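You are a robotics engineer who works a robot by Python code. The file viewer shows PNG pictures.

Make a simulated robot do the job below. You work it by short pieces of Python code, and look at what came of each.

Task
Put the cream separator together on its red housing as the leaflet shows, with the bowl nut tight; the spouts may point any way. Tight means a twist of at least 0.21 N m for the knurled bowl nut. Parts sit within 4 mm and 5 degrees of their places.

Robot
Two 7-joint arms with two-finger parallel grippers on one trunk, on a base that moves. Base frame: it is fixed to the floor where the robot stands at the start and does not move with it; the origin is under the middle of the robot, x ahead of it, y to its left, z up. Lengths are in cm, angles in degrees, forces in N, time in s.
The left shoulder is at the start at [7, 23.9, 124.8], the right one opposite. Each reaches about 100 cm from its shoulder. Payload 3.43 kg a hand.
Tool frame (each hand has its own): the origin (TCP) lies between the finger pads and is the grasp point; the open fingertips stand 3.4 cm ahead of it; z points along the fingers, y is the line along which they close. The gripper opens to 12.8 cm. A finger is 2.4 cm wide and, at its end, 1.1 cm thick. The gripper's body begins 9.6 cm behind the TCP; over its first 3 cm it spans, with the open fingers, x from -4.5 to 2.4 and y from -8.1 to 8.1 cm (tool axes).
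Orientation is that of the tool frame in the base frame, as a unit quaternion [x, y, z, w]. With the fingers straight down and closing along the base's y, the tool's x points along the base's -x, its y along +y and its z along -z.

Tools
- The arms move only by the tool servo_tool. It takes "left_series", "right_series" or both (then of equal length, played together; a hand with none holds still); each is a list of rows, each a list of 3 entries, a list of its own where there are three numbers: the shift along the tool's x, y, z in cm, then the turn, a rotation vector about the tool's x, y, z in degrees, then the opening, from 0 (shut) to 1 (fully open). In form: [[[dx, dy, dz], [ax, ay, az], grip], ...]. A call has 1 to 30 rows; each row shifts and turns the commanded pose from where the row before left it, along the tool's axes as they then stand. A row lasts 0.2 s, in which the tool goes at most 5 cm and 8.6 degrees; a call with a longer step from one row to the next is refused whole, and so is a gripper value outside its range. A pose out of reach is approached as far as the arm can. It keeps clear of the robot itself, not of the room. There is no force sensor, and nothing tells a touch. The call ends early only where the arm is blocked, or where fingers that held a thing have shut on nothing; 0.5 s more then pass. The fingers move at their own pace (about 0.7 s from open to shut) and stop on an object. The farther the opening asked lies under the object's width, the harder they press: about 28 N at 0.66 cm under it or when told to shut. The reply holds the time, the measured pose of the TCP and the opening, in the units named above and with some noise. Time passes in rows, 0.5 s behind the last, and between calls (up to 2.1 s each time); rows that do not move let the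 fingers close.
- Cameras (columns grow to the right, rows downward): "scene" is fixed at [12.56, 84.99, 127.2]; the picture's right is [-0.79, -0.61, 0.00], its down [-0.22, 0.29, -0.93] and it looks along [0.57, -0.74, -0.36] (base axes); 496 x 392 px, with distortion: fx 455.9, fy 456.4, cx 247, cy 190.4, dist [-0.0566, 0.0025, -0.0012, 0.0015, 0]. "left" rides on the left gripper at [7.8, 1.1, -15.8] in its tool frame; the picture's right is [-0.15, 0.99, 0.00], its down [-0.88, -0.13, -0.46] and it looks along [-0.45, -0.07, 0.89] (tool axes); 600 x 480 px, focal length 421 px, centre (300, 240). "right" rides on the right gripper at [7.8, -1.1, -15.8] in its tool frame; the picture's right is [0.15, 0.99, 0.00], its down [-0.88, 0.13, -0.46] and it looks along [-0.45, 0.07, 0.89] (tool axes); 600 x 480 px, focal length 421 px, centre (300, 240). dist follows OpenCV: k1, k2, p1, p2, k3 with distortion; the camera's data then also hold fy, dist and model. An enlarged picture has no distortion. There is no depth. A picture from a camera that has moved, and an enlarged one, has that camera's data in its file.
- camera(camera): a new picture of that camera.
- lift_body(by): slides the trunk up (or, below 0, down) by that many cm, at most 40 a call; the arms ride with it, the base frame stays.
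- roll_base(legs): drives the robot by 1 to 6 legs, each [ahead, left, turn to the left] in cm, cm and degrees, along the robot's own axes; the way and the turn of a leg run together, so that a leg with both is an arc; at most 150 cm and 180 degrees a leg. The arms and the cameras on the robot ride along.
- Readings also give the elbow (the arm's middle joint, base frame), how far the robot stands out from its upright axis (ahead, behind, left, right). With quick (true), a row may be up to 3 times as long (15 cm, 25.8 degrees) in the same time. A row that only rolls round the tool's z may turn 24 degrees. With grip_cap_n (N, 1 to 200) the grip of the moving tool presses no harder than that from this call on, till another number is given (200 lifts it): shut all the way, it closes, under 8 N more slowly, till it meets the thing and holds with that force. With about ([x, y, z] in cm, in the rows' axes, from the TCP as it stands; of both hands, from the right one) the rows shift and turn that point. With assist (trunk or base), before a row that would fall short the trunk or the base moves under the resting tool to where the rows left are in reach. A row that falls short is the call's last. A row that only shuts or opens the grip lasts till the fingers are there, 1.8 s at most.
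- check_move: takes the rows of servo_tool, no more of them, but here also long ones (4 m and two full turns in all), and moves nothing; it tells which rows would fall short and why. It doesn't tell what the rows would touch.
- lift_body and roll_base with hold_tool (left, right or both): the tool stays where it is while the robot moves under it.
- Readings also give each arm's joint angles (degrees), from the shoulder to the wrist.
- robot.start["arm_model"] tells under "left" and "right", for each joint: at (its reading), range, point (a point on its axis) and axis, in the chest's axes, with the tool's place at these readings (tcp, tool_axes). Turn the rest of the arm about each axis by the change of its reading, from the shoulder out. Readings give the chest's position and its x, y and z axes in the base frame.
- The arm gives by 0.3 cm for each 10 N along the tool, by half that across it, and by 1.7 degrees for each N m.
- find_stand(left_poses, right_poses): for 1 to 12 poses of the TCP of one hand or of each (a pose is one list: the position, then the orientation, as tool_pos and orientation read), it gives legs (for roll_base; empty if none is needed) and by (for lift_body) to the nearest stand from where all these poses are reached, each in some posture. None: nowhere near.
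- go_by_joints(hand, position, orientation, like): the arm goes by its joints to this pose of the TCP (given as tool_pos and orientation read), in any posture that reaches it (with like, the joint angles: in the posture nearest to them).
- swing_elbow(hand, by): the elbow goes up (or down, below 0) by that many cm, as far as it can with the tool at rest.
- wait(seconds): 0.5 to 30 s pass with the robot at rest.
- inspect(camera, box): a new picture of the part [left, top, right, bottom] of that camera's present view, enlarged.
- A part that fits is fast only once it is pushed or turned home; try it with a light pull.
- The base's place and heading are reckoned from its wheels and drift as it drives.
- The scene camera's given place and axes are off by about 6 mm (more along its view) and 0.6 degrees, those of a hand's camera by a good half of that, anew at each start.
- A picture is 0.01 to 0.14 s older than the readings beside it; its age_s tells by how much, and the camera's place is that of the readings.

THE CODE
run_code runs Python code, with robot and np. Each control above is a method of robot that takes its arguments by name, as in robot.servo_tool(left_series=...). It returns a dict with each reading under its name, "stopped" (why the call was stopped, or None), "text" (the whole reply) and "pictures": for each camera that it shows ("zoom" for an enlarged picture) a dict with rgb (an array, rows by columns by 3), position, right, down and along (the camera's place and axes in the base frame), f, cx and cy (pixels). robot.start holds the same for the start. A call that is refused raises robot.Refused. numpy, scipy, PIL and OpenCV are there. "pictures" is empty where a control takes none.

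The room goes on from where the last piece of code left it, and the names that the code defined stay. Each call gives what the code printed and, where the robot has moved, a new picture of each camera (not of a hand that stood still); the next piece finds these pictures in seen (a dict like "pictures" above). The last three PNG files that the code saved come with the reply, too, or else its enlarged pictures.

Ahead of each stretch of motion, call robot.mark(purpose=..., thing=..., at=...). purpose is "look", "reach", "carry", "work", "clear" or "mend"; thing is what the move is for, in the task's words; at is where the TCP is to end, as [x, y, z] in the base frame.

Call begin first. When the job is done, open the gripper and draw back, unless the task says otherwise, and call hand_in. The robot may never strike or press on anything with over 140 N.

Request:
begin()

```text
The code runs in /workdir/runs/start0.
t: 0.0
left_tool_pos: [57.0, 31.06, 111.47]
left_orientation: [-0.001, 1.0, 0.0, -0.001]
left_width: 12.8
left_joint angles: [84.6, 51.0, -65.2, 107.5, -87.2, 110.6, -123.7]
left_elbow: [36.45, 55.61, 123.29]
right_tool_pos: [47.55, -21.28, 115.6]
right_orientation: [0.0, 1.0, 0.0, -0.001]
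right_width: 12.81
right_joint angles: [86.4, 42.7, -58.9, 123.4, -75.7, 115.1, -96.8]
right_elbow: [40.35, -51.04, 124.49]
trunk travel left (down, up): [-72.8, 21.2]
robot x, y, heading: [0.13, -0.27, -0.1]
stands out: [62.5, 29.9, 63.7, 59.2]
chest position: [0.5, 0.03, 124.74]
chest axes: [[1.0, 0.0, -0.004], [0.0, 1.0, -0.0003], [0.004, 0.0003, 1.0]]
at 0 s; pictures: scene, right, left
```

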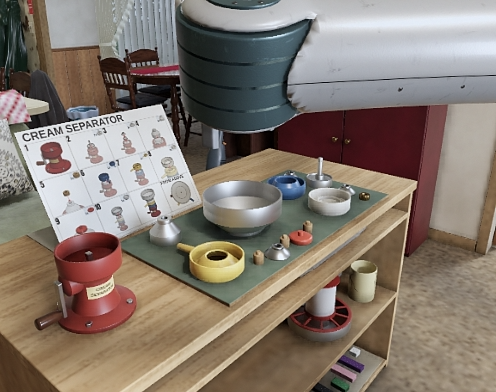

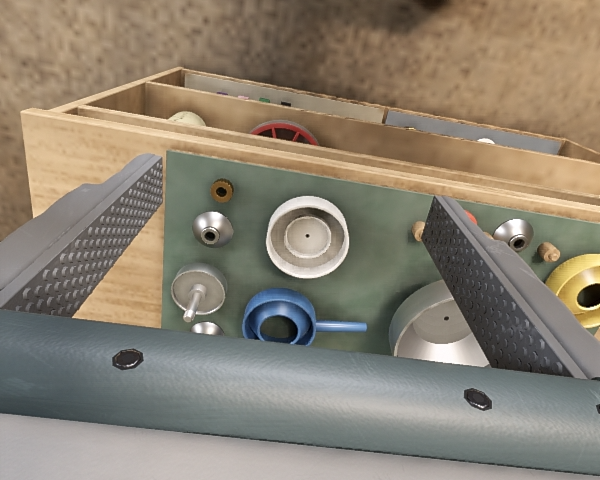

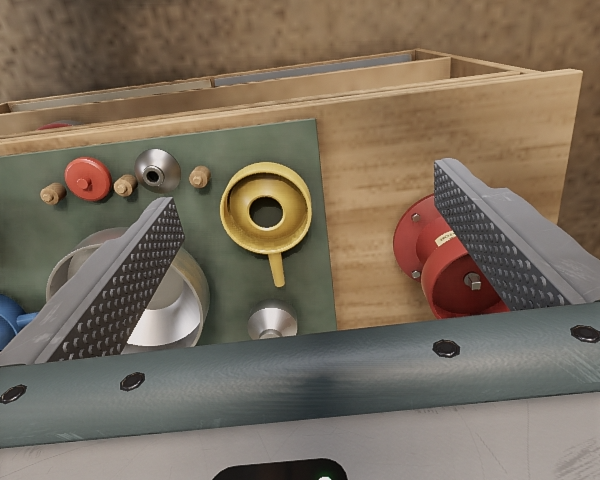

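```python
from PIL import Image
import json
print({k:(v if k not in('pictures',) else list(v)) for k,v in robot.start.items()})
def save(p,name): Image.fromarray(p['rgb']).save(name)
r=robot.inspect(camera='scene',box=[10,95,210,255]); print(r['text']); z=r['pictures']['zoom']; print(z['rgb'].shape,{k:v for k,v in z.items() if k!='rgb'}); save(z,'a.png')
r=robot.inspect(camera='scene',box=[15,120,115,200]); save(r['pictures']['zoom'],'b.png')
r=robot.inspect(camera='scene',box=[95,105,195,185]); save(r['pictures']['zoom'],'c.png')
```

```text
{'stopped': None, 'text': 't: 0.0\nleft_tool_pos: [57.0, 31.06, 111.47]\nleft_orientation: [-0.001, 1.0, 0.0, -0.001]\nleft_width: 12.8\nleft_joint angles: [84.6, 51.0, -65.2, 107.5, -87.2, 110.6, -123.7]\nleft_elbow: [36.45, 55.61, 123.29]\nright_tool_pos: [47.55, -21.28, 115.6]\nright_orientation: [0.0, 1.0, 0.0, -0.001]\nright_width: 12.81\nright_joint angles: [86.4, 42.7, -58.9, 123.4, -75.7, 115.1, -96.8]\nright_elbow: [40.35, -51.04, 124.49]\ntrunk travel left (down, up): [-72.8, 21.2]\nrobot x, y, heading: [0.13, -0.27, -0.1]\nstands out: [62.5, 29.9, 63.7, 59.2]\nchest position: [0.5, 0.03, 124.74]\nchest axes: [[1.0, 0.0, -0.004], [0.0, 1.0, -0.0003], [0.004, 0.0003, 1.0]]', 't': 0.0, 'left_tool_pos': [57.0, 31.06, 111.47], 'left_orientation': [-0.001, 1.0, 0.0, -0.001], 'left_width': 12.8, 'left_joint angles': [84.6, 51.0, -65.2, 107.5, -87.2, 110.6, -123.7], 'left_elbow': [36.45, 55.61, 123.29], 'right_tool_pos': [47.55, -21.28, 115.6], 'right_orientation': [0.0, 1.0, 0.0, -0.001], 'right_width': 12.81, 'right_joint angles': [86.4, 42.7, -58.9, 123.4, -75.7, 115.1, -96.8], 'right_elbow': [40.35, -51.04, 124.49], 'trunk travel left (down, up)': [-72.8, 21.2], 'robot x, y, heading': [0.13, -0.27, -0.1], 'stands out': [62.5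, 29.9, 63.7, 59.2], 'chest position': [0.5, 0.03, 124.74], 'chest axes': [[1.0, 0.0, -0.004], [0.0, 1.0, -0.0003], [0.004, 0.0003, 1.0]], 'pictures': ['scene', 'right', 'left'], 'arm_model': {'left': {'at': [84.57, 50.95, -65.19, 107.47, -87.17, 110.57, -123.71], 'range': [[-66.0, 170.0], [-23.0, 147.0], [-147.0, 147.0], [2.0, 144.0], [-164.0, 164.0], [-115.0, 115.0], [-172.0, 172.0]], 'point': [[6.5, 16.29, 0.07], [6.5, 23.91, 0.07], [14.56, 33.89, -0.66], [35.79, 55.31, -1.21], [44.04, 48.78, 2.78], [55.89, 30.96, 10.89], [55.93, 30.96, 5.39]], 'axis': [[0.0, -1.0, -0.0003], [0.0907, -0.0003, 0.9959], [-0.6273, -0.7767, 0.0569], [0.2423, -0.2641, -0.9336], [-0.5177, 0.7786, -0.3546], [0.8315, 0.5555, 0.0058], [-0.0068, -0.0003, 1.0]], 'slides': [False, False, False, False, False, False, False], 'tcp': [56.05, 30.97, -12.71], 'tool_axes': [[-1.0, -0.0005, -0.0068], [-0.0005, 1.0, 0.0003], [0.0068, 0.0003, -1.0]]}, 'right': {'at': [86.44, 42.7, -58.92, 123.43, -75.75, 115.13, -96.84], 'range': [[-66.0, 170.0], [-23.0, 147.0], [-147.0, 147.0], [2.0, 144.0], [-164.0, 164.0], [-115.0, 115.0], [-172.0, 172.0]], 'point': [[6.5, -16.37, 0.06], [6.5, -23.98, 0.06], [15.93, -32.7, -0.5], [39.92, -50.98, -0.21], [44.14, -42.02, 5.12], [46.54, -21.44, 14.87], [46.58, -21.44, 9.37]], 'axis': [[0.0, -1.0, -0.0003], [-0.0581, 0.0003, -0.9983], [0.7336, -0.6782, -0.0429], [-0.2997, -0.3796, 0.8753], [0.1048, 0.8988, 0.4257], [-0.9929, 0.1191, -0.007], [0.0071, 0.0003, -1.0]], 'slides': [False, False, False, False, False, False, False], 'tcp': [46.71, -21.44, -8.73], 'tool_axes': [[-1.0, 0.0, -0.0071], [0.0, 1.0, 0.0003], [0.0071, 0.0003, -1.0]]}}}
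2.38 times; it has an f, cx and cy of its own
(388, 496, 3) {'position': array([ 12.56,  84.99, 127.2 ]), 'right': array([-0.7898, -0.6134,  0.    ]), 'down': array([-0.2219,  0.2857, -0.9323]), 'along': array([ 0.5718, -0.7363, -0.3617]), 'f': 1085.5, 'cx': 580.0, 'cy': 230.8, 'age_s': 0.035}
at 0 s; pictures: a.png, b.png, c.png
```

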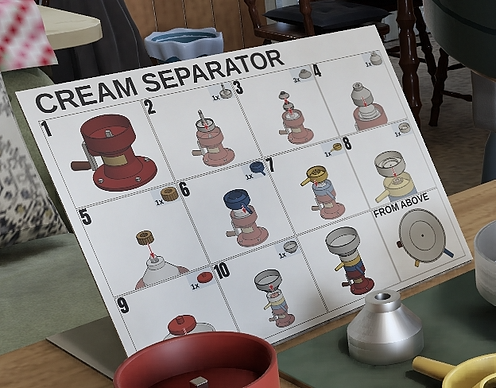

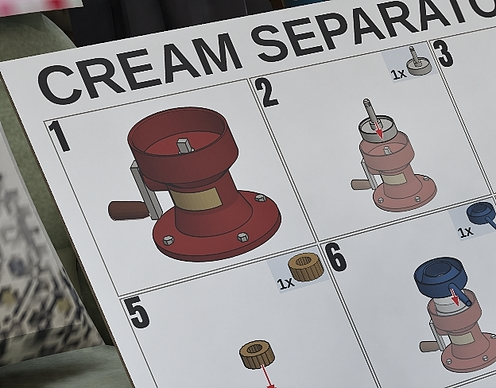

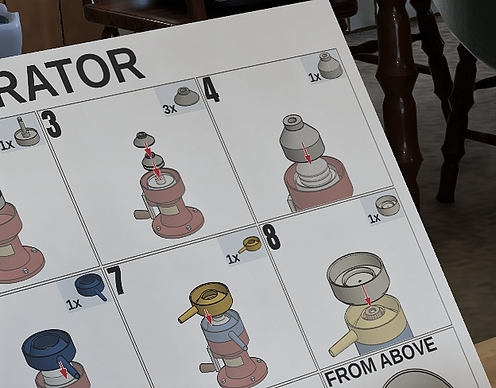

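```python
def zoom(cam,box,name=None,scale=2):
    r=robot.inspect(camera=cam,box=[int(b) for b in box]); z=r['pictures']['zoom']
    if name:
        im=Image.fromarray(z['rgb']); im=im.resize((im.width*scale,im.height*scale),Image.LANCZOS); im.save(name)
    return z
def sheet(cam,boxes,name,cols=2):
    ims=[Image.fromarray(zoom(cam,b)['rgb']) for b in boxes]
    w=max(i.width for i in ims);h=max(i.height for i in ims)
    rows=(len(ims)+cols-1)//cols
    S=Image.new('RGB',(w*cols,h*rows))
    for k,i in enumerate(ims): S.paste(i,((k%cols)*w,(k//cols)*h))
    S.save(name)
sheet('scene',[[60,125,120,175],[100,118,160,168],[125,112,185,162],[35,165,95,215],[75,160,135,210],[110,150,170,200]],'a.png',3)
sheet('scene',[[140,142,200,192],[45,190,105,240],[88,185,148,235],[120,177,180,227],[150,168,210,218],[130,205,190,255]],'b.png',3)
sheet('scene',[[25,220,155,340],[170,225,260,295],[240,210,320,274],[195,170,295,250],[260,145,340,210],[300,165,380,230]],'c.png',3)
```

```text
at 0 s; pictures: a.png, b.png, c.png
```

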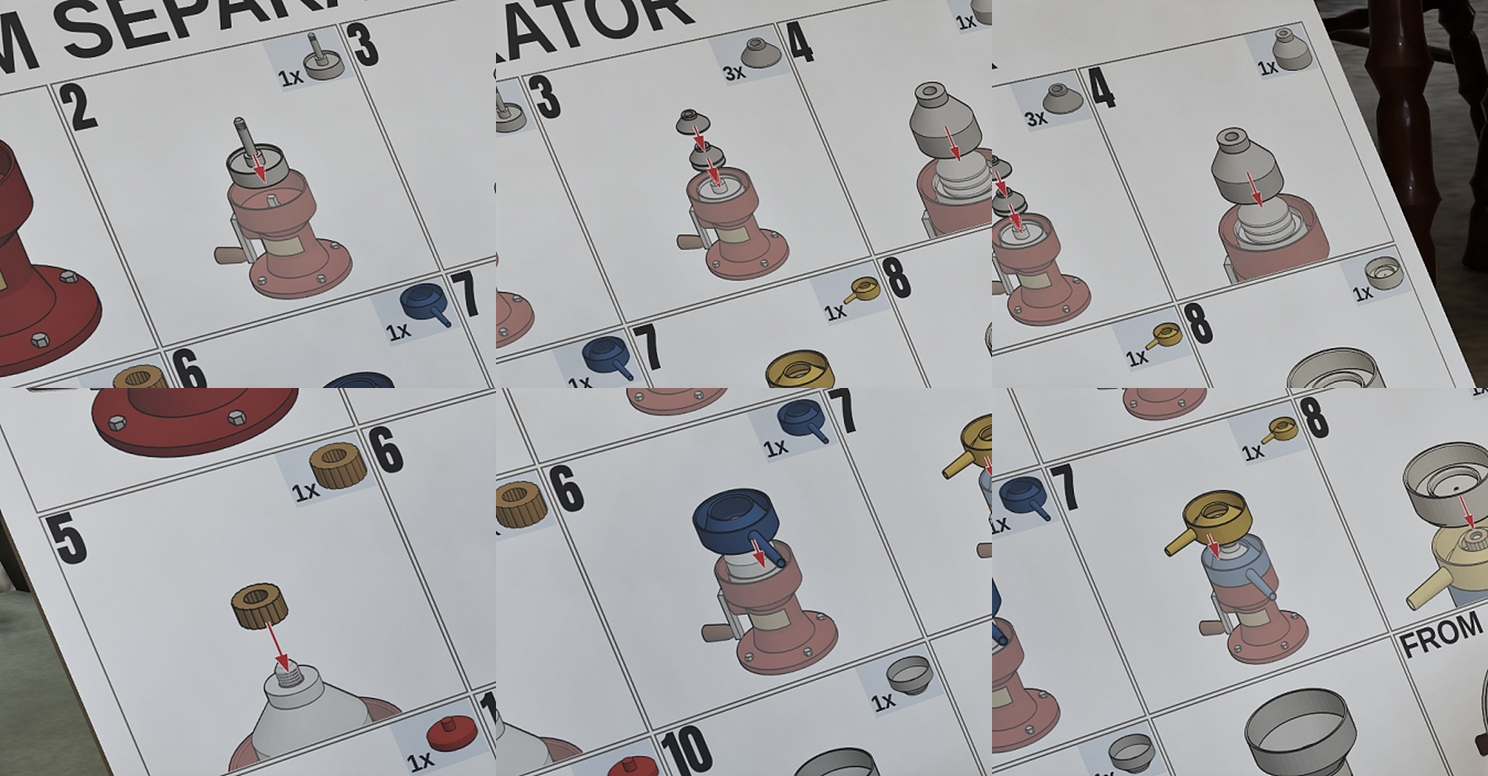

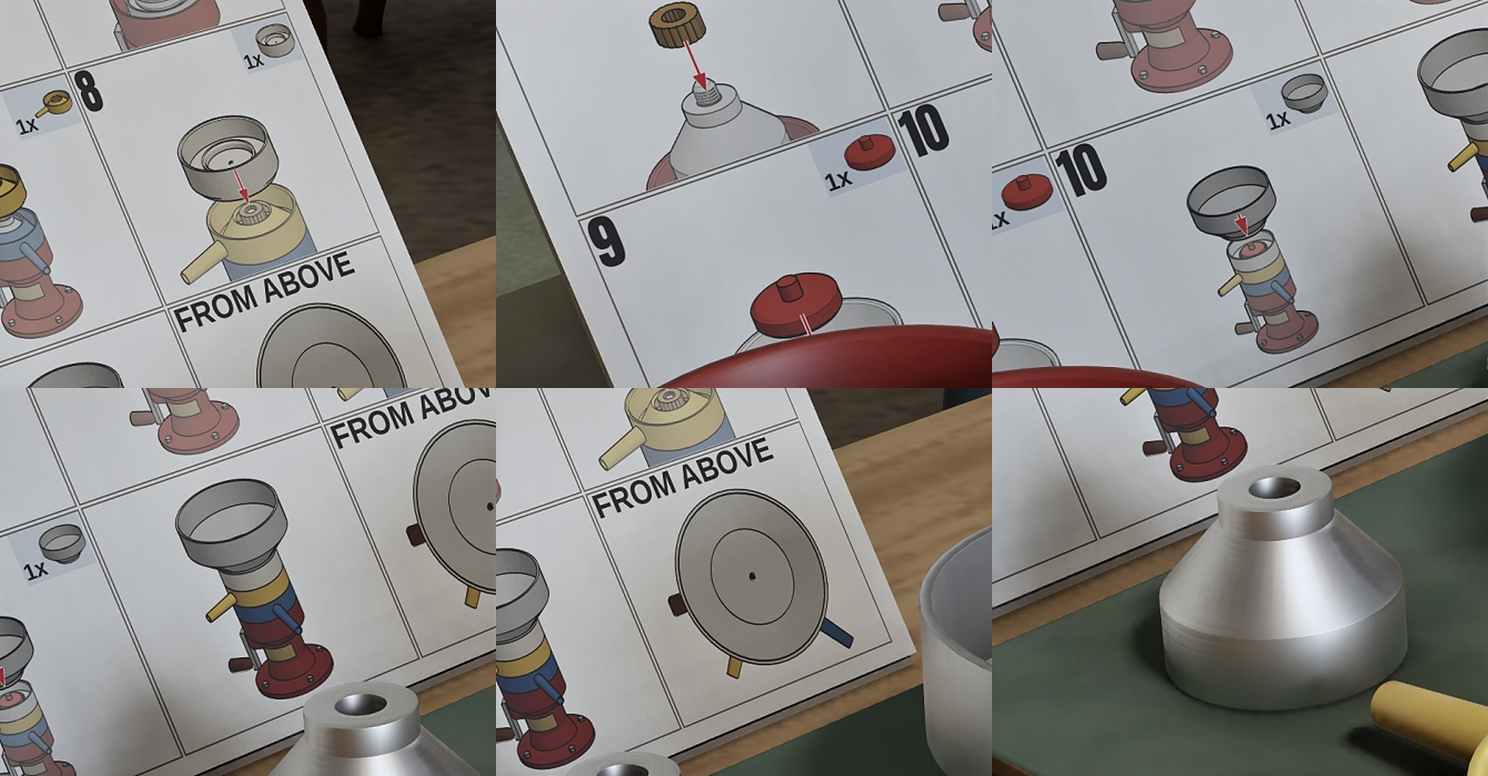

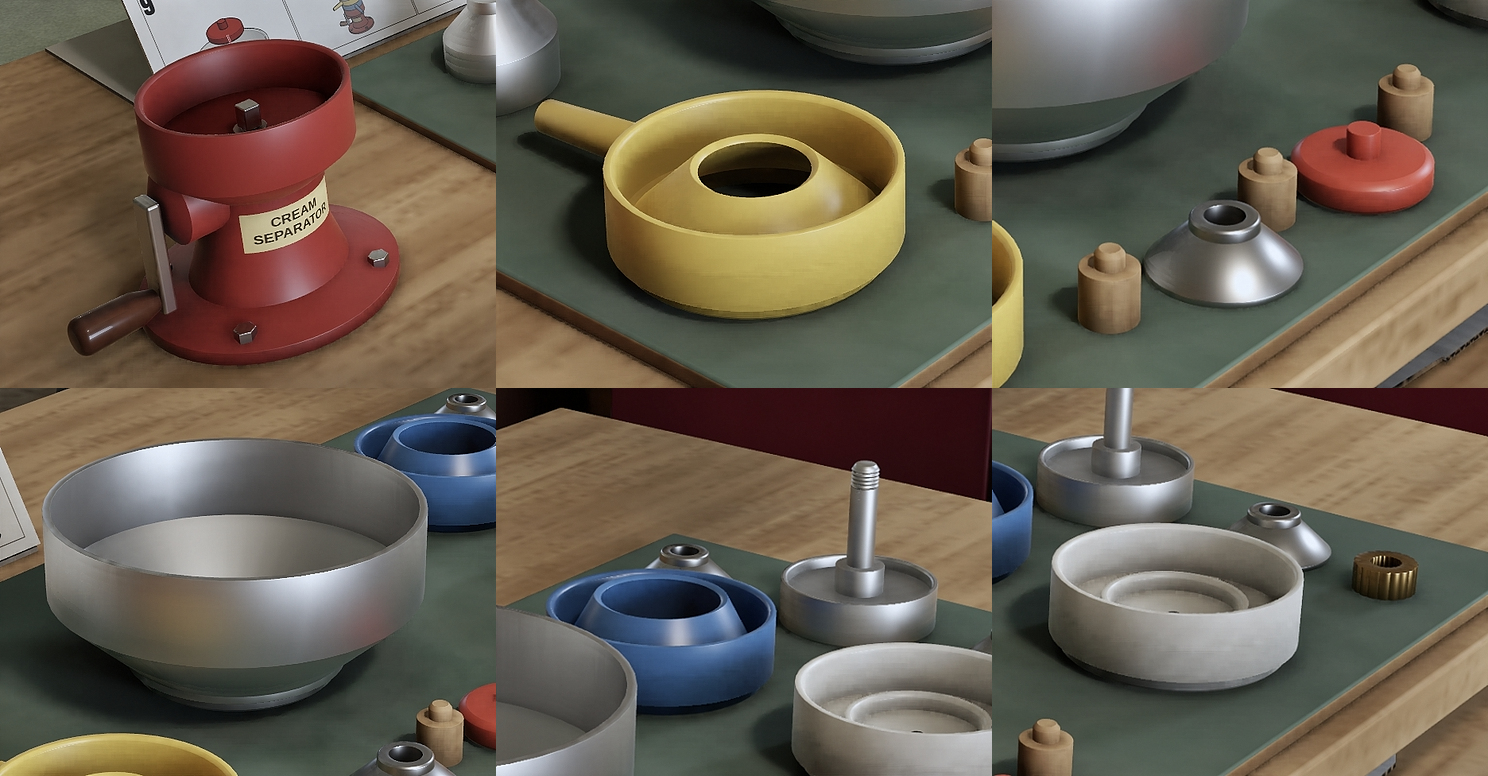

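```python
sheet('right',[[160,165,260,245],[160,250,270,338],[250,185,370,281],[235,270,375,382],[380,190,520,302],[470,200,600,304]],'a.png',3)
sheet('left',[[30,140,150,236],[120,130,220,210],[200,150,340,290],[225,280,325,360],[380,185,540,325],[430,245,520,317]],'b.png',3)
P0={c:robot.camera(camera=c)['pictures'][c] for c in ['scene','left','right']}
for c in P0: print(c,{k:v for k,v in P0[c].items() if k!='rgb'})
```

```text
scene {'position': array([ 12.56,  84.99, 127.2 ]), 'right': array([-0.7898, -0.6134,  0.    ]), 'down': array([-0.2219,  0.2857, -0.9323]), 'along': array([ 0.5718, -0.7363, -0.3617]), 'f': 455.9, 'cx': 247.0, 'cy': 190.4, 'fy': 456.4, 'dist': array([-0.0566,  0.0025, -0.0012,  0.0015,  0.    ]), 'model': 'radial', 'age_s': 0.035}
left {'position': array([ 49.32,  32.28, 127.32]), 'right': array([ 0.1463,  0.9892, -0.0013]), 'down': array([ 0.8801, -0.1295,  0.4568]), 'along': array([ 0.4516, -0.0679, -0.8896]), 'f': 420.9, 'cx': 300.0, 'cy': 240.0, 'age_s': 0.016}
right {'position': array([ 39.89, -22.48, 131.22]), 'right': array([-1.465e-01,  9.892e-01, -3.000e-04]), 'down': array([0.8816, 0.1306, 0.4537]), 'along': array([ 0.4488,  0.0662, -0.8912]), 'f': 420.9, 'cx': 300.0, 'cy': 240.0, 'age_s': 0.034}
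at 0 s; pictures: a.png, b.png
```

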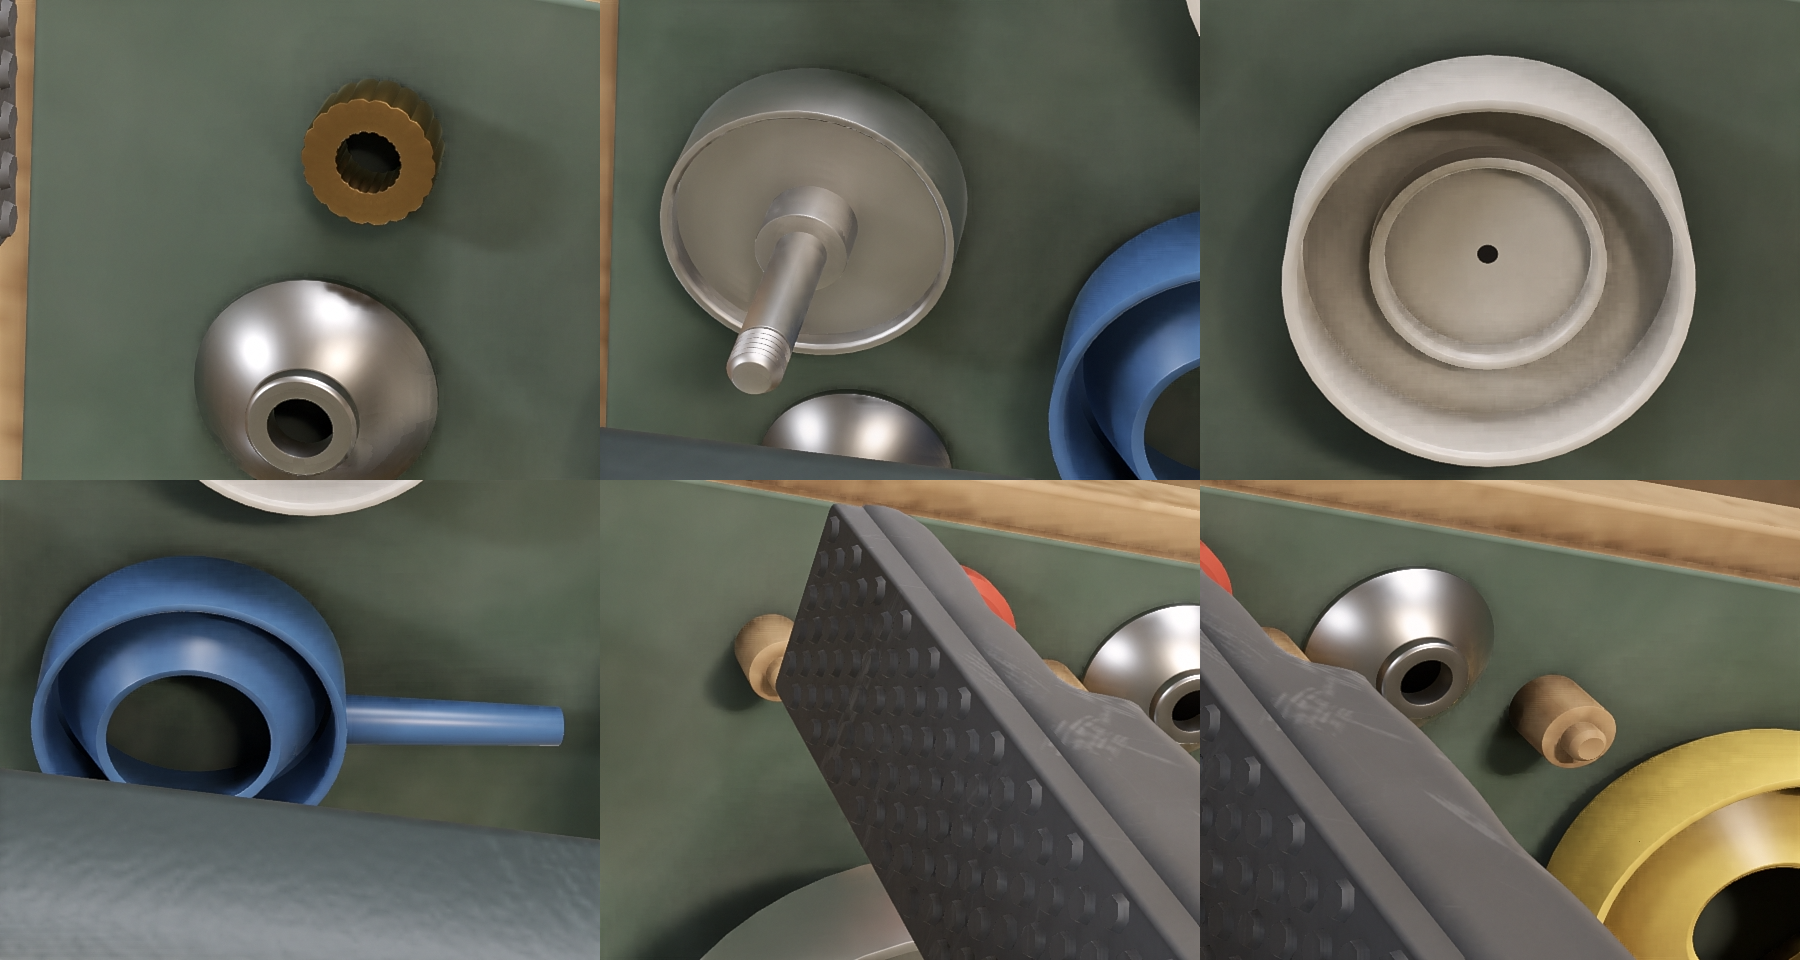

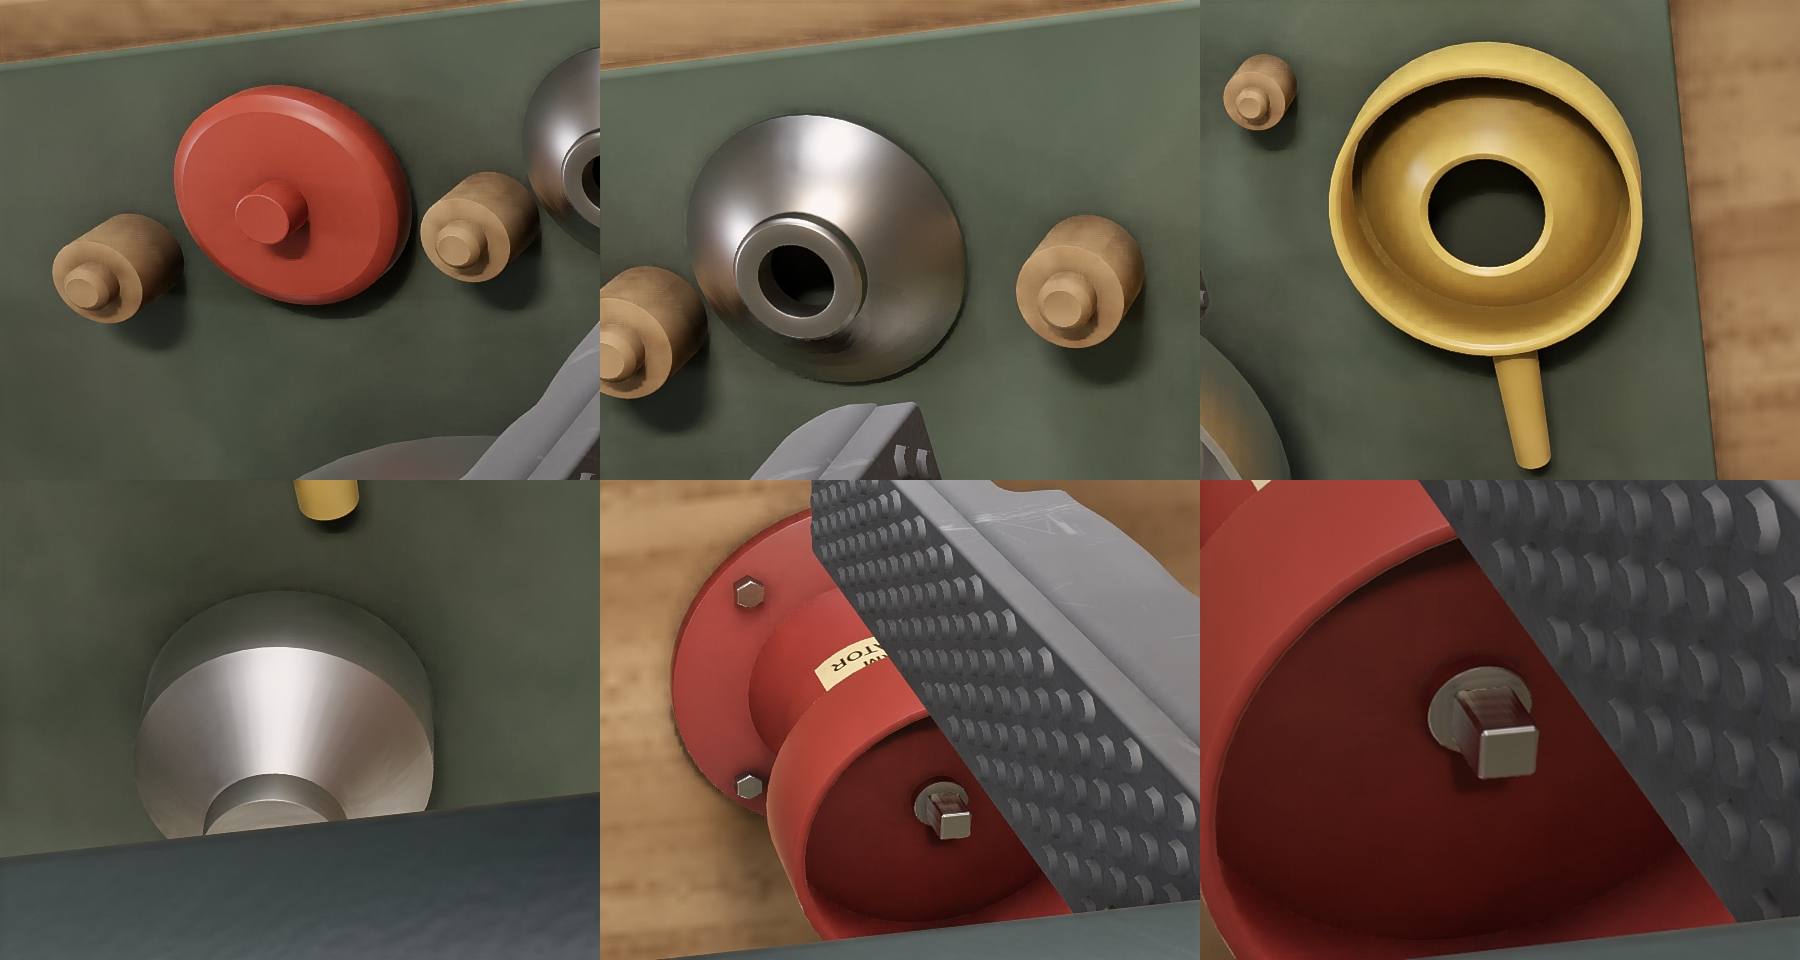

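```python
import cv2
from scipy.spatial.transform import Rotation as Rot
from scipy.optimize import least_squares
np.set_printoptions(precision=2,suppress=True)
def ray(p,u,v):
    d=p['right']*(u-p['cx'])/p['f']+p['down']*(v-p['cy'])/p.get('fy',p['f'])+p['along']
    return np.array(p['position'],float),d/np.linalg.norm(d)
def proj(p,X):
    X=np.atleast_2d(X)-p['position']
    x=X@p['right']/(X@p['along']);y=X@p['down']/(X@p['along'])
    if 'dist' in p and p['dist'] is not None:
        k1,k2,p1,p2,k3=p['dist'];r2=x*x+y*y;s=1+k1*r2+k2*r2*r2
        x,y=x*s+2*p1*x*y+p2*(r2+2*x*x),y*s+p1*(r2+2*y*y)+2*p2*x*y
    return np.c_[x*p['f']+p['cx'],y*p.get('fy',p['f'])+p['cy']]
def tri(obs):
    A=np.zeros((3,3));b=np.zeros(3);R=[]
    for p,u,v in obs:
        o,d=ray(p,u,v);M=np.eye(3)-np.outer(d,d);A+=M;b+=M@o;R.append((o,M))
    X=np.linalg.solve(A,b)
    return X,[round(float(np.linalg.norm(M@(X-o))),2) for o,M in R]
def onz(p,u,v,z):
    o,d=ray(p,u,v);return o+d*(z-o[2])/d[2]
ZR=[zoom('right',b) for b in [[160,165,260,245],[160,250,270,338],[250,185,370,281],[235,270,375,382],[380,190,520,302],[470,200,600,304]]]
ZL=[zoom('left',b) for b in [[30,140,150,236],[120,130,220,210],[200,150,340,290],[225,280,325,360],[380,185,540,325],[430,245,520,317]]]
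ZS=[zoom('scene',b) for b in [[25,220,155,340],[170,225,260,295],[240,210,320,274],[195,170,295,250],[260,145,340,210],[300,165,380,230],[130,205,190,255]]]
print('discA',tri([(ZL[1],195,282),(ZR[5],227,202),(ZS[2],232,214)]),tri([(ZL[1],195,282),(ZR[5],227,202)]))
print('peg',tri([(ZL[1],465,305),(ZR[5],390,266),(ZS[2],117,249)]),tri([(ZL[1],465,305),(ZR[5],390,266)]))
print('float knob',tri([(ZL[0],261,218),(ZS[2],371,129)]))
print('spindle',tri([(ZL[5],307,272),(ZS[0],247,105)]))
print('nut',tri([(ZR[0],368,161),(ZS[5],392,173)]))
print('discB',tri([(ZR[0],300,427),(ZS[5],283,122)]))
print('stem top',tri([(ZR[1],152,376),(ZS[4],369,76)]))
print('chamber hole',tri([(ZR[2],287,254),(ZS[5],180,224)]))
print('bolt',tri([(ZL[4],149,114),(ZS[0],378,255)]))
```

```text
discA (array([62.11, 11.71, 79.68]), [1.06, 0.3, 0.9]) (array([62.78, 12.18, 78.45]), [0.25, 0.25])
peg (array([63.23, 17.07, 80.24]), [1.0, 0.33, 0.83]) (array([63.89, 17.61, 79.03]), [0.22, 0.22])
float knob (array([61.16,  4.14, 80.78]), [0.99, 0.99])
spindle (array([76.94, 47.32, 88.83]), [0.22, 0.22])
nut (array([ 60.04, -29.83,  79.75]), [0.32, 0.32])
discB (array([ 66.24, -30.81,  80.64]), [0.3, 0.3])
stem top (array([ 75.63, -31.99,  86.93]), [0.12, 0.12])
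chamber hole (array([ 64.74, -17.82,  79.86]), [0.21, 0.21])
bolt (array([72.64, 43.26, 78.77]), [0.42, 0.42])
at 0 s; pictures: 054_zoom.png, 055_zoom.png, 056_zoom.png
```

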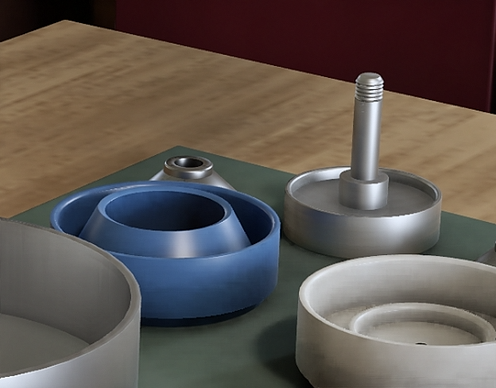

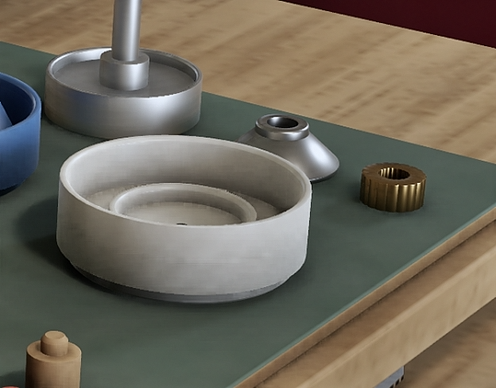

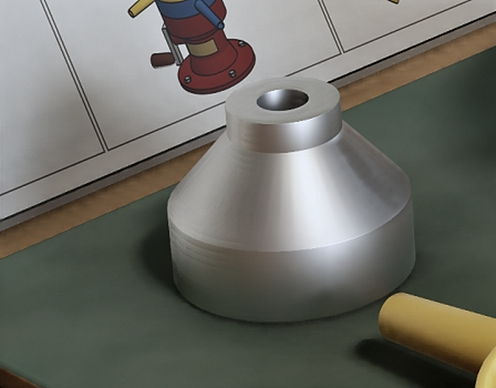

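```python
rs=[robot.camera(camera='left') for i in range(12)]
print(rs[0]['text']); print(list(rs[0].keys()))
np.set_printoptions(precision=4,suppress=True)
for r in rs[:6]:
    p=r['pictures']['left']; print(p['position'],p['right'],p['along'],p['age_s'])
np.set_printoptions(precision=2,suppress=True)
p=P0['left']
tcp=np.array(robot.start['left_tool_pos']);Rt=Rot.from_quat(robot.start['left_orientation']).as_matrix()
for sx in(-1.2,1.2):
    for sy in(-6.4,6.4): print(sx,sy,proj(p,tcp+Rt@np.array([sx,sy,3.4])))
sheet('left',[[110,180,210,260],[410,145,510,225],[0,180,240,372],[390,145,600,313]],'a.png',2)
sheet('scene',[[170,100,270,180],[330,150,496,281]],'b.png',2)
```

```text
taken
['stopped', 'text', 'taken', 'pictures']
[ 49.32  32.28 127.32] [ 0.1463  0.9892 -0.0013] [ 0.4516 -0.0679 -0.8896] 0.016
[ 49.32  32.28 127.32] [ 0.1463  0.9892 -0.0013] [ 0.4516 -0.0679 -0.8896] 0.016
[ 49.32  32.28 127.32] [ 0.1463  0.9892 -0.0013] [ 0.4516 -0.0679 -0.8896] 0.016
[ 49.32  32.28 127.32] [ 0.1463  0.9892 -0.0013] [ 0.4516 -0.0679 -0.8896] 0.016
[ 49.32  32.28 127.32] [ 0.1463  0.9892 -0.0013] [ 0.4516 -0.0679 -0.8896] 0.016
[ 49.32  32.28 127.32] [ 0.1463  0.9892 -0.0013] [ 0.4516 -0.0679 -0.8896] 0.016
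-1.2 -6.4 [[179.3  240.24]]
-1.2 6.4 [[430.62 206.22]]
1.2 -6.4 [[165.64 197.09]]
1.2 6.4 [[430.23 159.26]]
at 0 s; pictures: a.png, b.png
```

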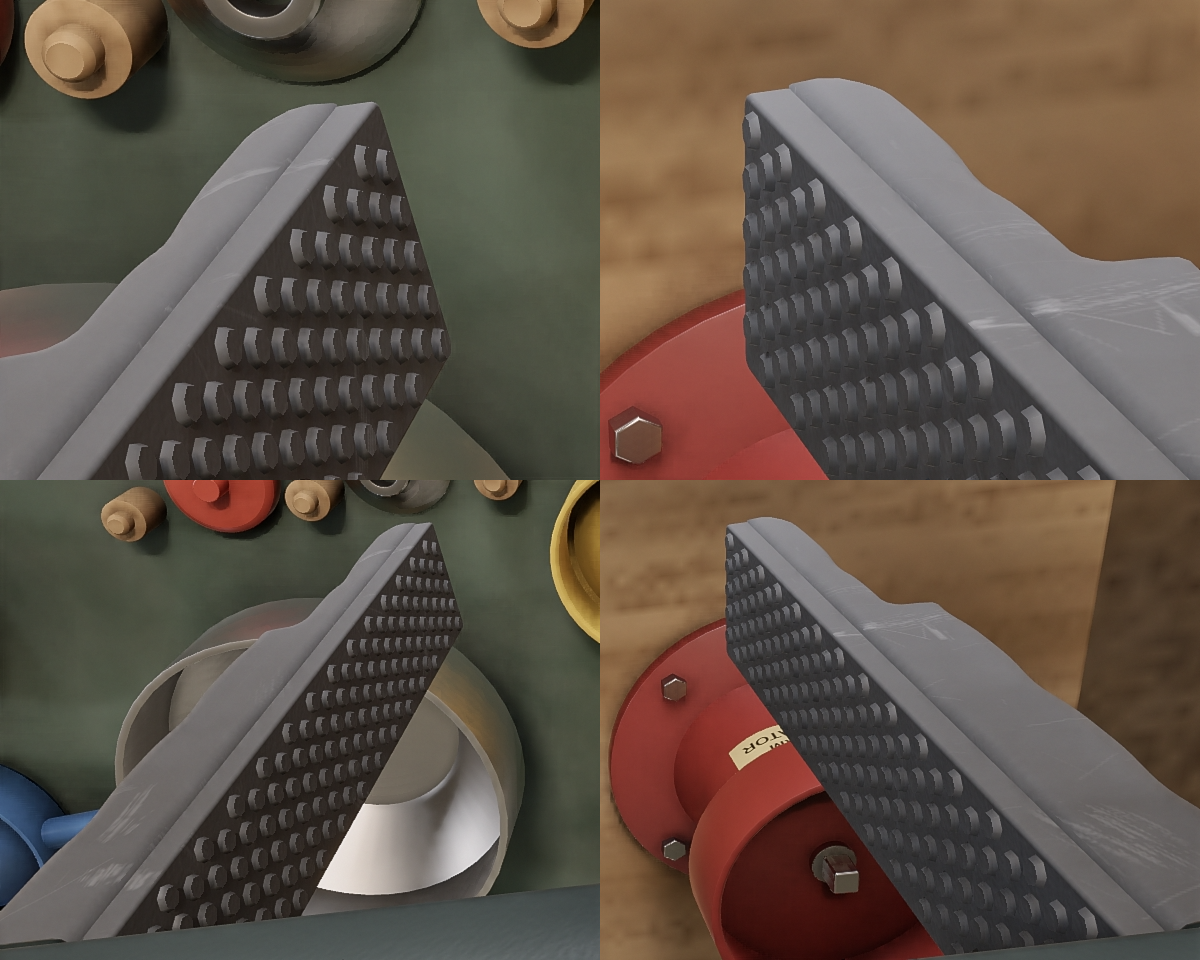

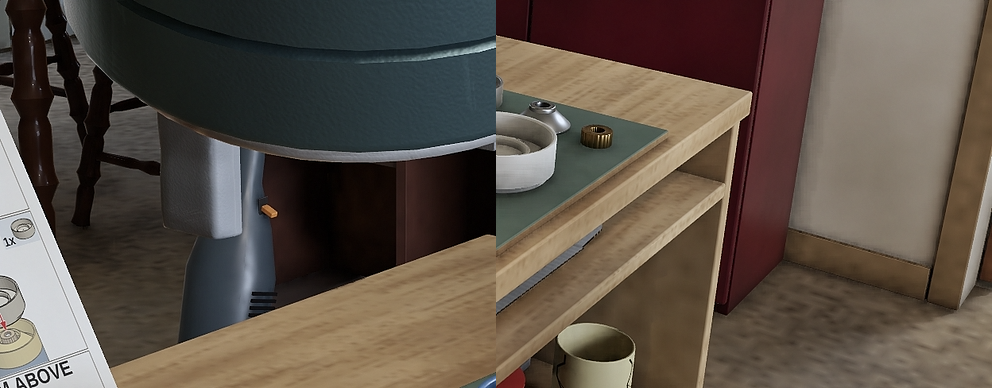

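```python
def zc(cam,u,v,w=None):
    if cam=='scene':
        w=w or 82;h=w*392/496;W,H=496,392
    else:
        w=w or 100;h=w*0.8;W,H=600,480
    l=int(np.clip(u-w/2,0,W-w));t=int(np.clip(v-h/2,0,H-h))
    return zoom(cam,[l,t,l+w,t+int(h)])
def grid(pics,name,cols=3,scale=1):
    ims=[Image.fromarray(p['rgb'] if isinstance(p,dict) else p) for p in pics]
    w=600;h=480
    rows=(len(ims)+cols-1)//cols
    S=Image.new('RGB',(w*cols,h*rows))
    for k,i in enumerate(ims): S.paste(i,((k%cols)*w,(k//cols)*h))
    if scale!=1:S=S.resize((int(S.width*scale),int(S.height*scale)),Image.LANCZOS)
    S.save(name)
ZM=[zc('scene',229,305),zc('left',316,118),zc('scene',395,190),zc('right',166,150),zc('right',21,109),zc('left',580,72)]
grid(ZM,'a.png')
ZN=[zc('right',447,318),zc('left',266,212),zc('right',570,290),zc('left',20,320),zc('scene',145,235),zc('scene',165,125)]
grid(ZN,'b.png')
```

```text
at 0 s; pictures: a.png, b.png
```

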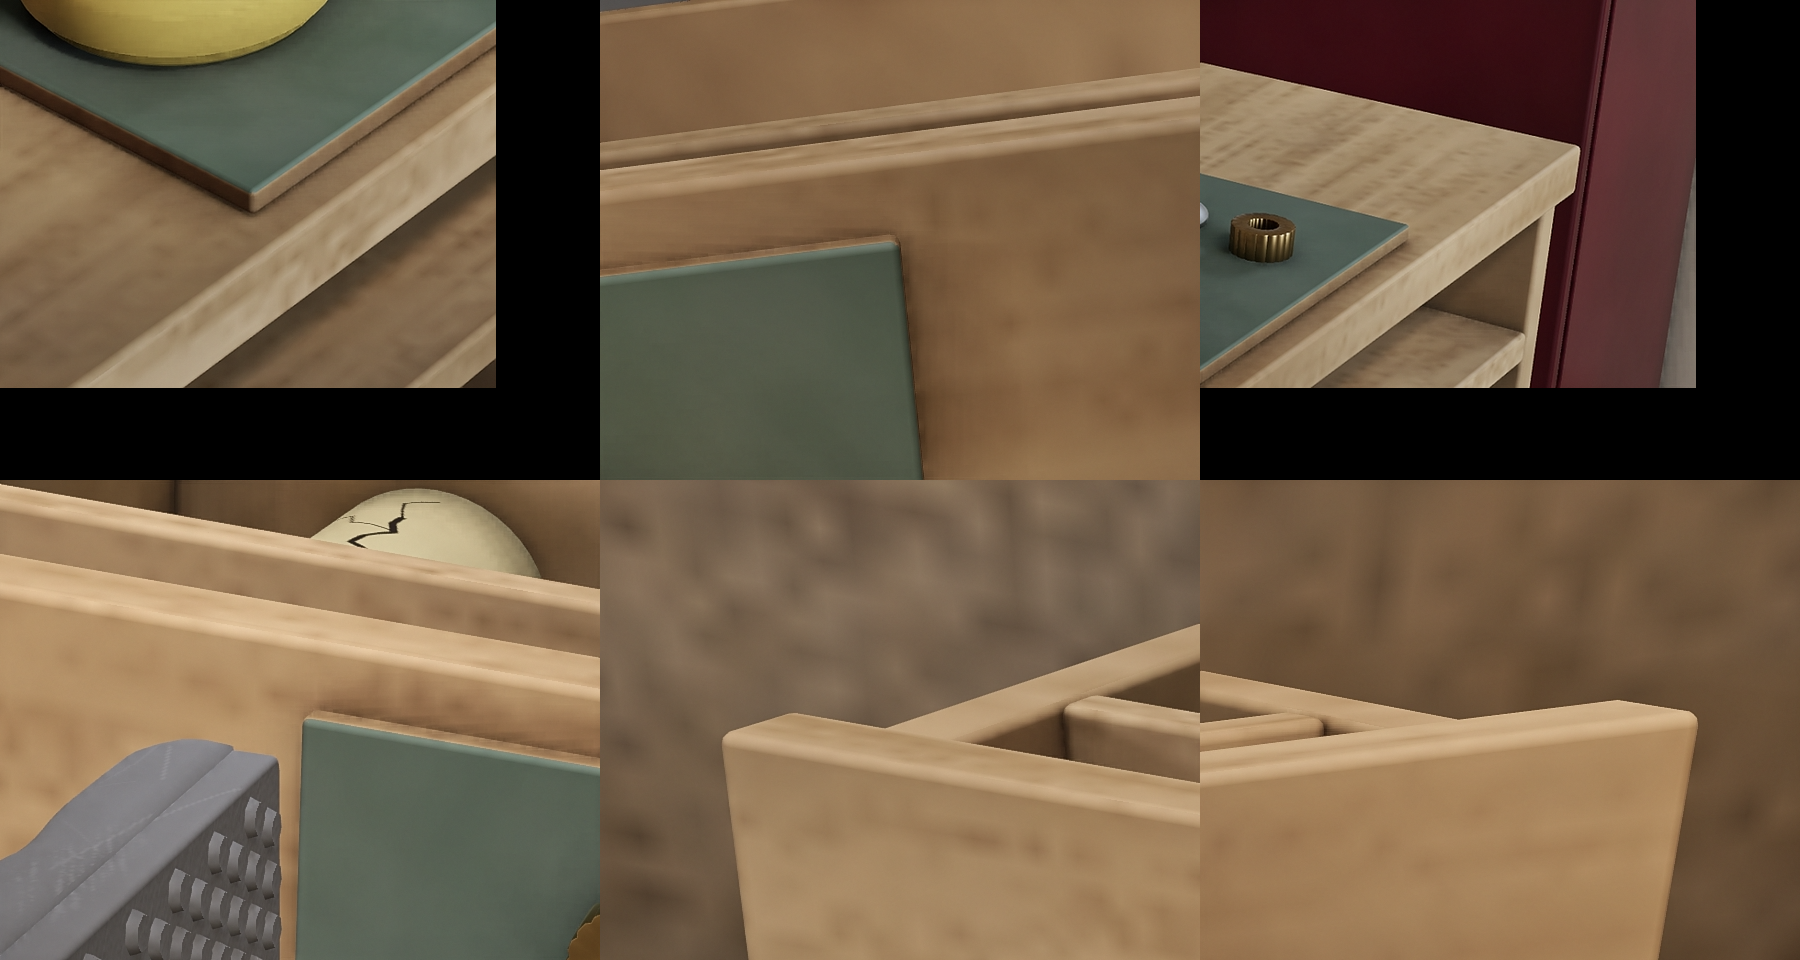

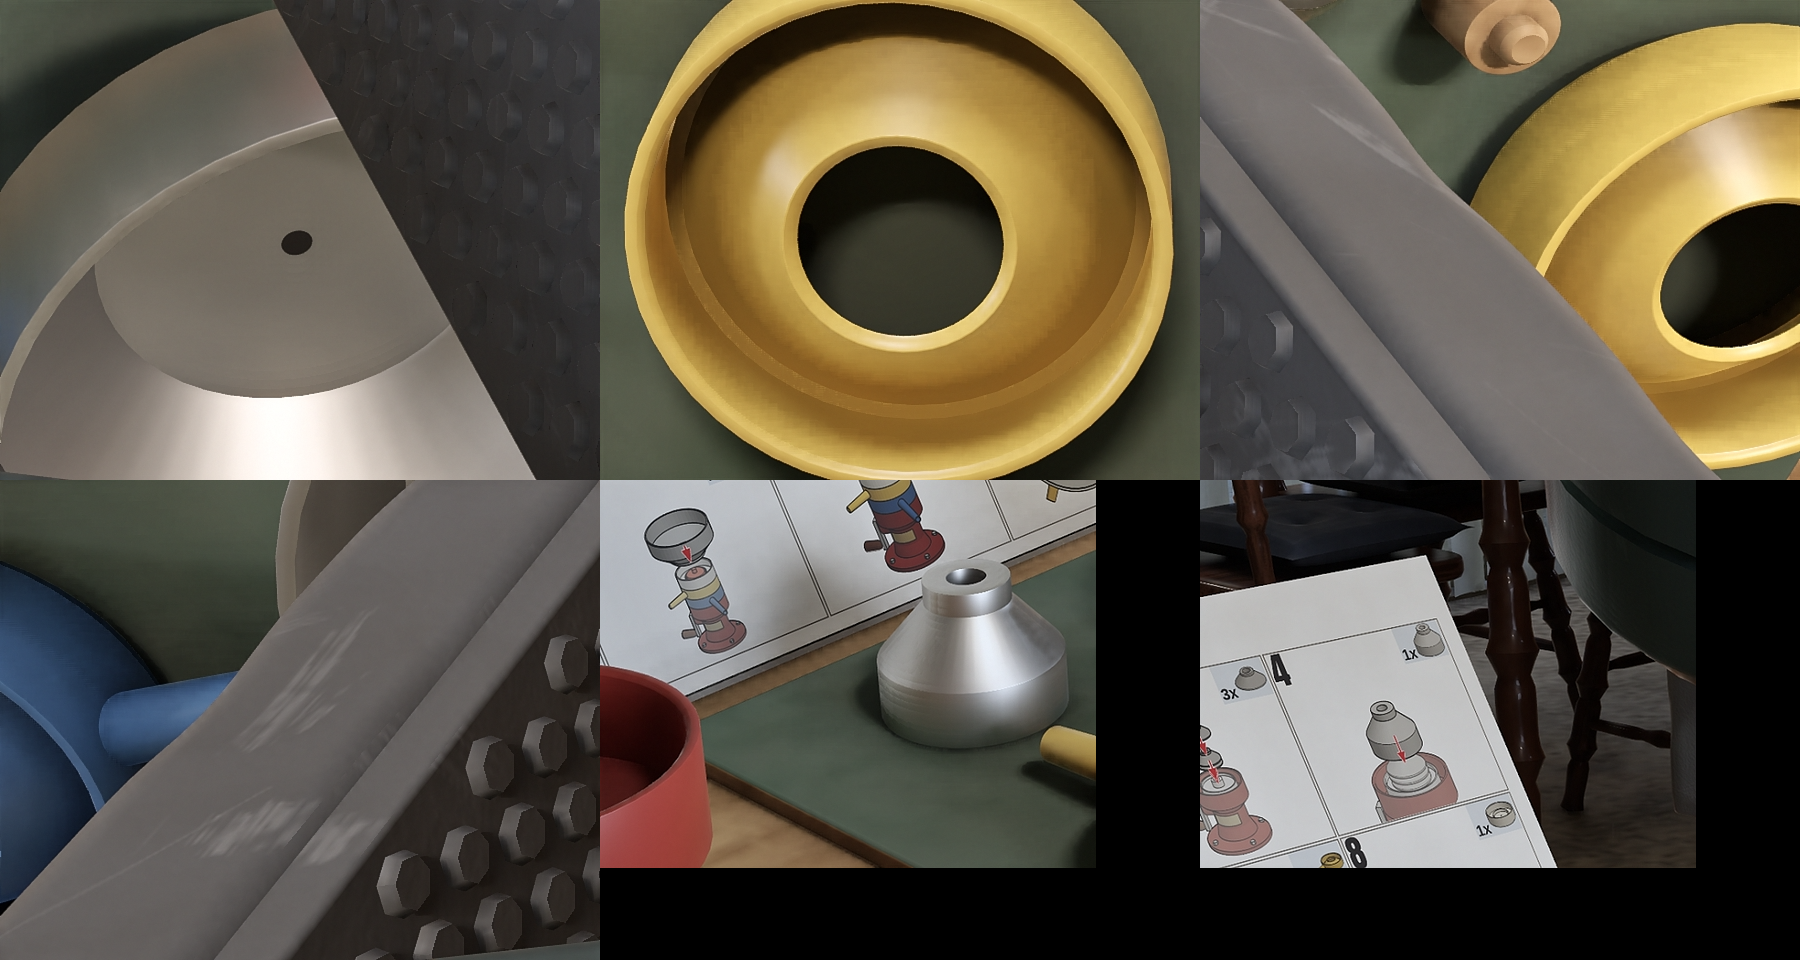

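```python
def camR(p):
    R=np.c_[p['right'],p['down'],p['along']];U,_,V=np.linalg.svd(R);return U@V
CAL={c:np.zeros(6) for c in['scene','left','right']}
def cor(p,cam,cal=None):
    c=(cal or CAL)[cam];R=camR(p);R2=R@Rot.from_rotvec(np.radians(c[3:])).as_matrix()
    q=dict(p);q['position']=p['position']+R@c[:3];q['right'],q['down'],q['along']=R2.T;return q
OBS=[]
def ob(n,cam,p,u,v,s=2): OBS.append((n,cam,{k:x for k,x in p.items() if k!='rgb'},u,v,s))
ob('dA','left',ZL[1],195,282);ob('dA','right',ZR[5],227,202);ob('dA','scene',ZS[2],232,214)
ob('p3','left',ZL[1],465,305);ob('p3','right',ZR[5],390,266);ob('p3','scene',ZS[2],117,248)
ob('p2','left',ZL[0],453,248);ob('p2','scene',ZS[2],276,152)
ob('p1','left',ZL[0],81,293);ob('p1','scene',ZS[2],415,68)
ob('float','left',ZL[0],261,218);ob('float','scene',ZS[2],371,129)
ob('spindle','left',ZL[5],307,272);ob('spindle','scene',ZS[0],247,105)
ob('nut','right',ZR[0],368,161);ob('nut','scene',ZS[5],394,173)
ob('dB','right',ZR[0],300,427);ob('dB','scene',ZS[5],283,122)
ob('stem','right',ZR[1],152,376);ob('stem','scene',ZS[4],369,76)
ob('chole','right',ZR[2],287,254);ob('chole','scene',ZS[5],181,225,3)
ob('bolt','left',ZL[4],149,114);ob('bolt','scene',ZS[0],378,255)
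ob('m1','scene',ZM[0],252,194);ob('m1','left',ZM[1],297,242)
ob('m2','scene',ZM[2],207,226);ob('m2','right',ZM[3],305,240)
ob('t2','scene',ZM[2],378,148,3);ob('t2','right',ZM[4],125,260,3)
ob('yhole','left',ZN[1],300,240);ob('yhole','scene',ZS[1],259,169)
ob('dC','scene',ZS[4],188,162)
SAMEZ=[['dA','dB','dC'],['p1','p2','p3'],['m1','m2']]
def tp(r,h): return np.array(r[h+'_tool_pos']),Rot.from_quat(r[h+'_orientation']).as_matrix()
FING=[]
t,R=tp(robot.start,'left')
for (sx,sy),uv in zip([(1.2,-6.4),(-1.2,-6.4),(1.2,6.4),(-1.2,6.4)],[(173,197),(185.2,238.7),(434.3,160.8),(434.3,205.3)]):
    FING.append(('left',P0['left'],t+R@[sx,sy,3.4],np.array(uv),2.0))
def BA():
    names=sorted({o[0] for o in OBS});X0=[]
    for n in names:
        o=[(cor(p,c),u,v) for m,c,p,u,v,s in OBS if m==n]
        X0.append(tri(o)[0] if len(o)>1 else onz(*o[0],80))
    def un(x): return {'scene':x[:6],'left':x[6:12],'right':x[12:18]},dict(zip(names,x[18:].reshape(-1,3)))
    def f(x):
        cal,X=un(x);r=[]
        for n,c,p,u,v,s in OBS: r+=list((proj(cor(p,c,cal),X[n])[0]-[u,v])/s)
        for c,p,Xf,uv,s in FING: r+=list((proj(cor(p,c,cal),Xf)[0]-uv)/s)
        for g in SAMEZ:
            for n in g[1:]: r.append((X[n][2]-X[g[0]][2])/0.03)
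        r+=list(cal['scene']/[.4,.4,.8,.4,.4,.4])+list(cal['left']/[.25,.25,.4,.25,.25,.25])+list(cal['right']/[.25,.25,.4,.25,.25,.25])
        return np.array(r)
    s=least_squares(f,np.r_[CAL['scene'],CAL['left'],CAL['right'],np.ravel(X0)])
    cal,X=un(s.x);sd=np.sqrt(np.diag(np.linalg.inv(s.jac.T@s.jac)));cs,Xs=un(sd)
    print('cost',s.cost,np.round(s.fun[:2*len(OBS)],1))
    for c in cal:print(c,cal[c],cs[c])
    for n in names:print(n,X[n],Xs[n])
    return cal,X
cal,PT=BA();CAL.update(cal)
```

```text
cost 6.572550968888628 [ 0.2 -0.3 -0.5  0.  -0.2 -0.1 -0.2  0.2  0.3 -0.  -0.   0.2  0.   0.1
  0.2  0.2 -0.2 -0.1 -0.5  0.2  0.   0.   0.1 -0.   0.1  0.1  0.3  0.2
  0.   0.1  0.2  0.1  0.1  0.   0.2 -0.7  0.   0.1  0.2  0.2 -0.  -0.
 -0.  -0.   0.1  0.1  0.1  0.1 -0.6 -0.1 -0.3 -0.3  0.1  0.1  0.   0.1
 -0.4 -0.1 -0.  -0.2  0.1  0.2  0.4  0.1  0.  -0. ]
scene [-0.52  0.48  0.37 -0.29 -0.51 -0.07] [0.29 0.31 0.49 0.19 0.17 0.22]
left [-0.18  0.07 -0.32  0.09 -0.21 -0.  ] [0.09 0.09 0.14 0.22 0.2  0.18]
right [-0.    0.19  0.19 -0.19 -0.06 -0.04] [0.23 0.2  0.29 0.2  0.21 0.16]
bolt [73.75 43.58 77.16] [0.26 0.19 0.41]
chole [ 66.2  -17.62  78.24] [0.22 0.28 0.4 ]
dA [62.75 11.82 78.89] [0.18 0.18 0.38]
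dB [ 67.93 -31.05  78.89] [0.24 0.35 0.38]
dC [ 87.36 -30.66  78.89] [0.4  0.52 0.38]
float [62.28  3.13 79.03] [0.2  0.28 0.41]
m1 [59.23 32.23 76.47] [0.16 0.12 0.38]
m2 [ 57.32 -37.7   76.48] [0.22 0.4  0.38]
nut [ 61.5  -30.03  78.  ] [0.22 0.34 0.39]
p1 [63.35 -1.74 79.47] [0.21 0.3  0.39]
p2 [63.58  7.72 79.47] [0.2  0.22 0.39]
p3 [63.86 17.24 79.47] [0.19 0.16 0.39]
spindle [78.21 47.79 87.4 ] [0.28 0.2  0.34]
stem [ 77.72 -32.38  85.1 ] [0.31 0.36 0.38]
t2 [ 55.41 -56.58  75.52] [0.26 0.59 0.49]
yhole [68.87 24.72 79.94] [0.21 0.13 0.39]
at 0 s; pictures: none, as the robot has not moved
```

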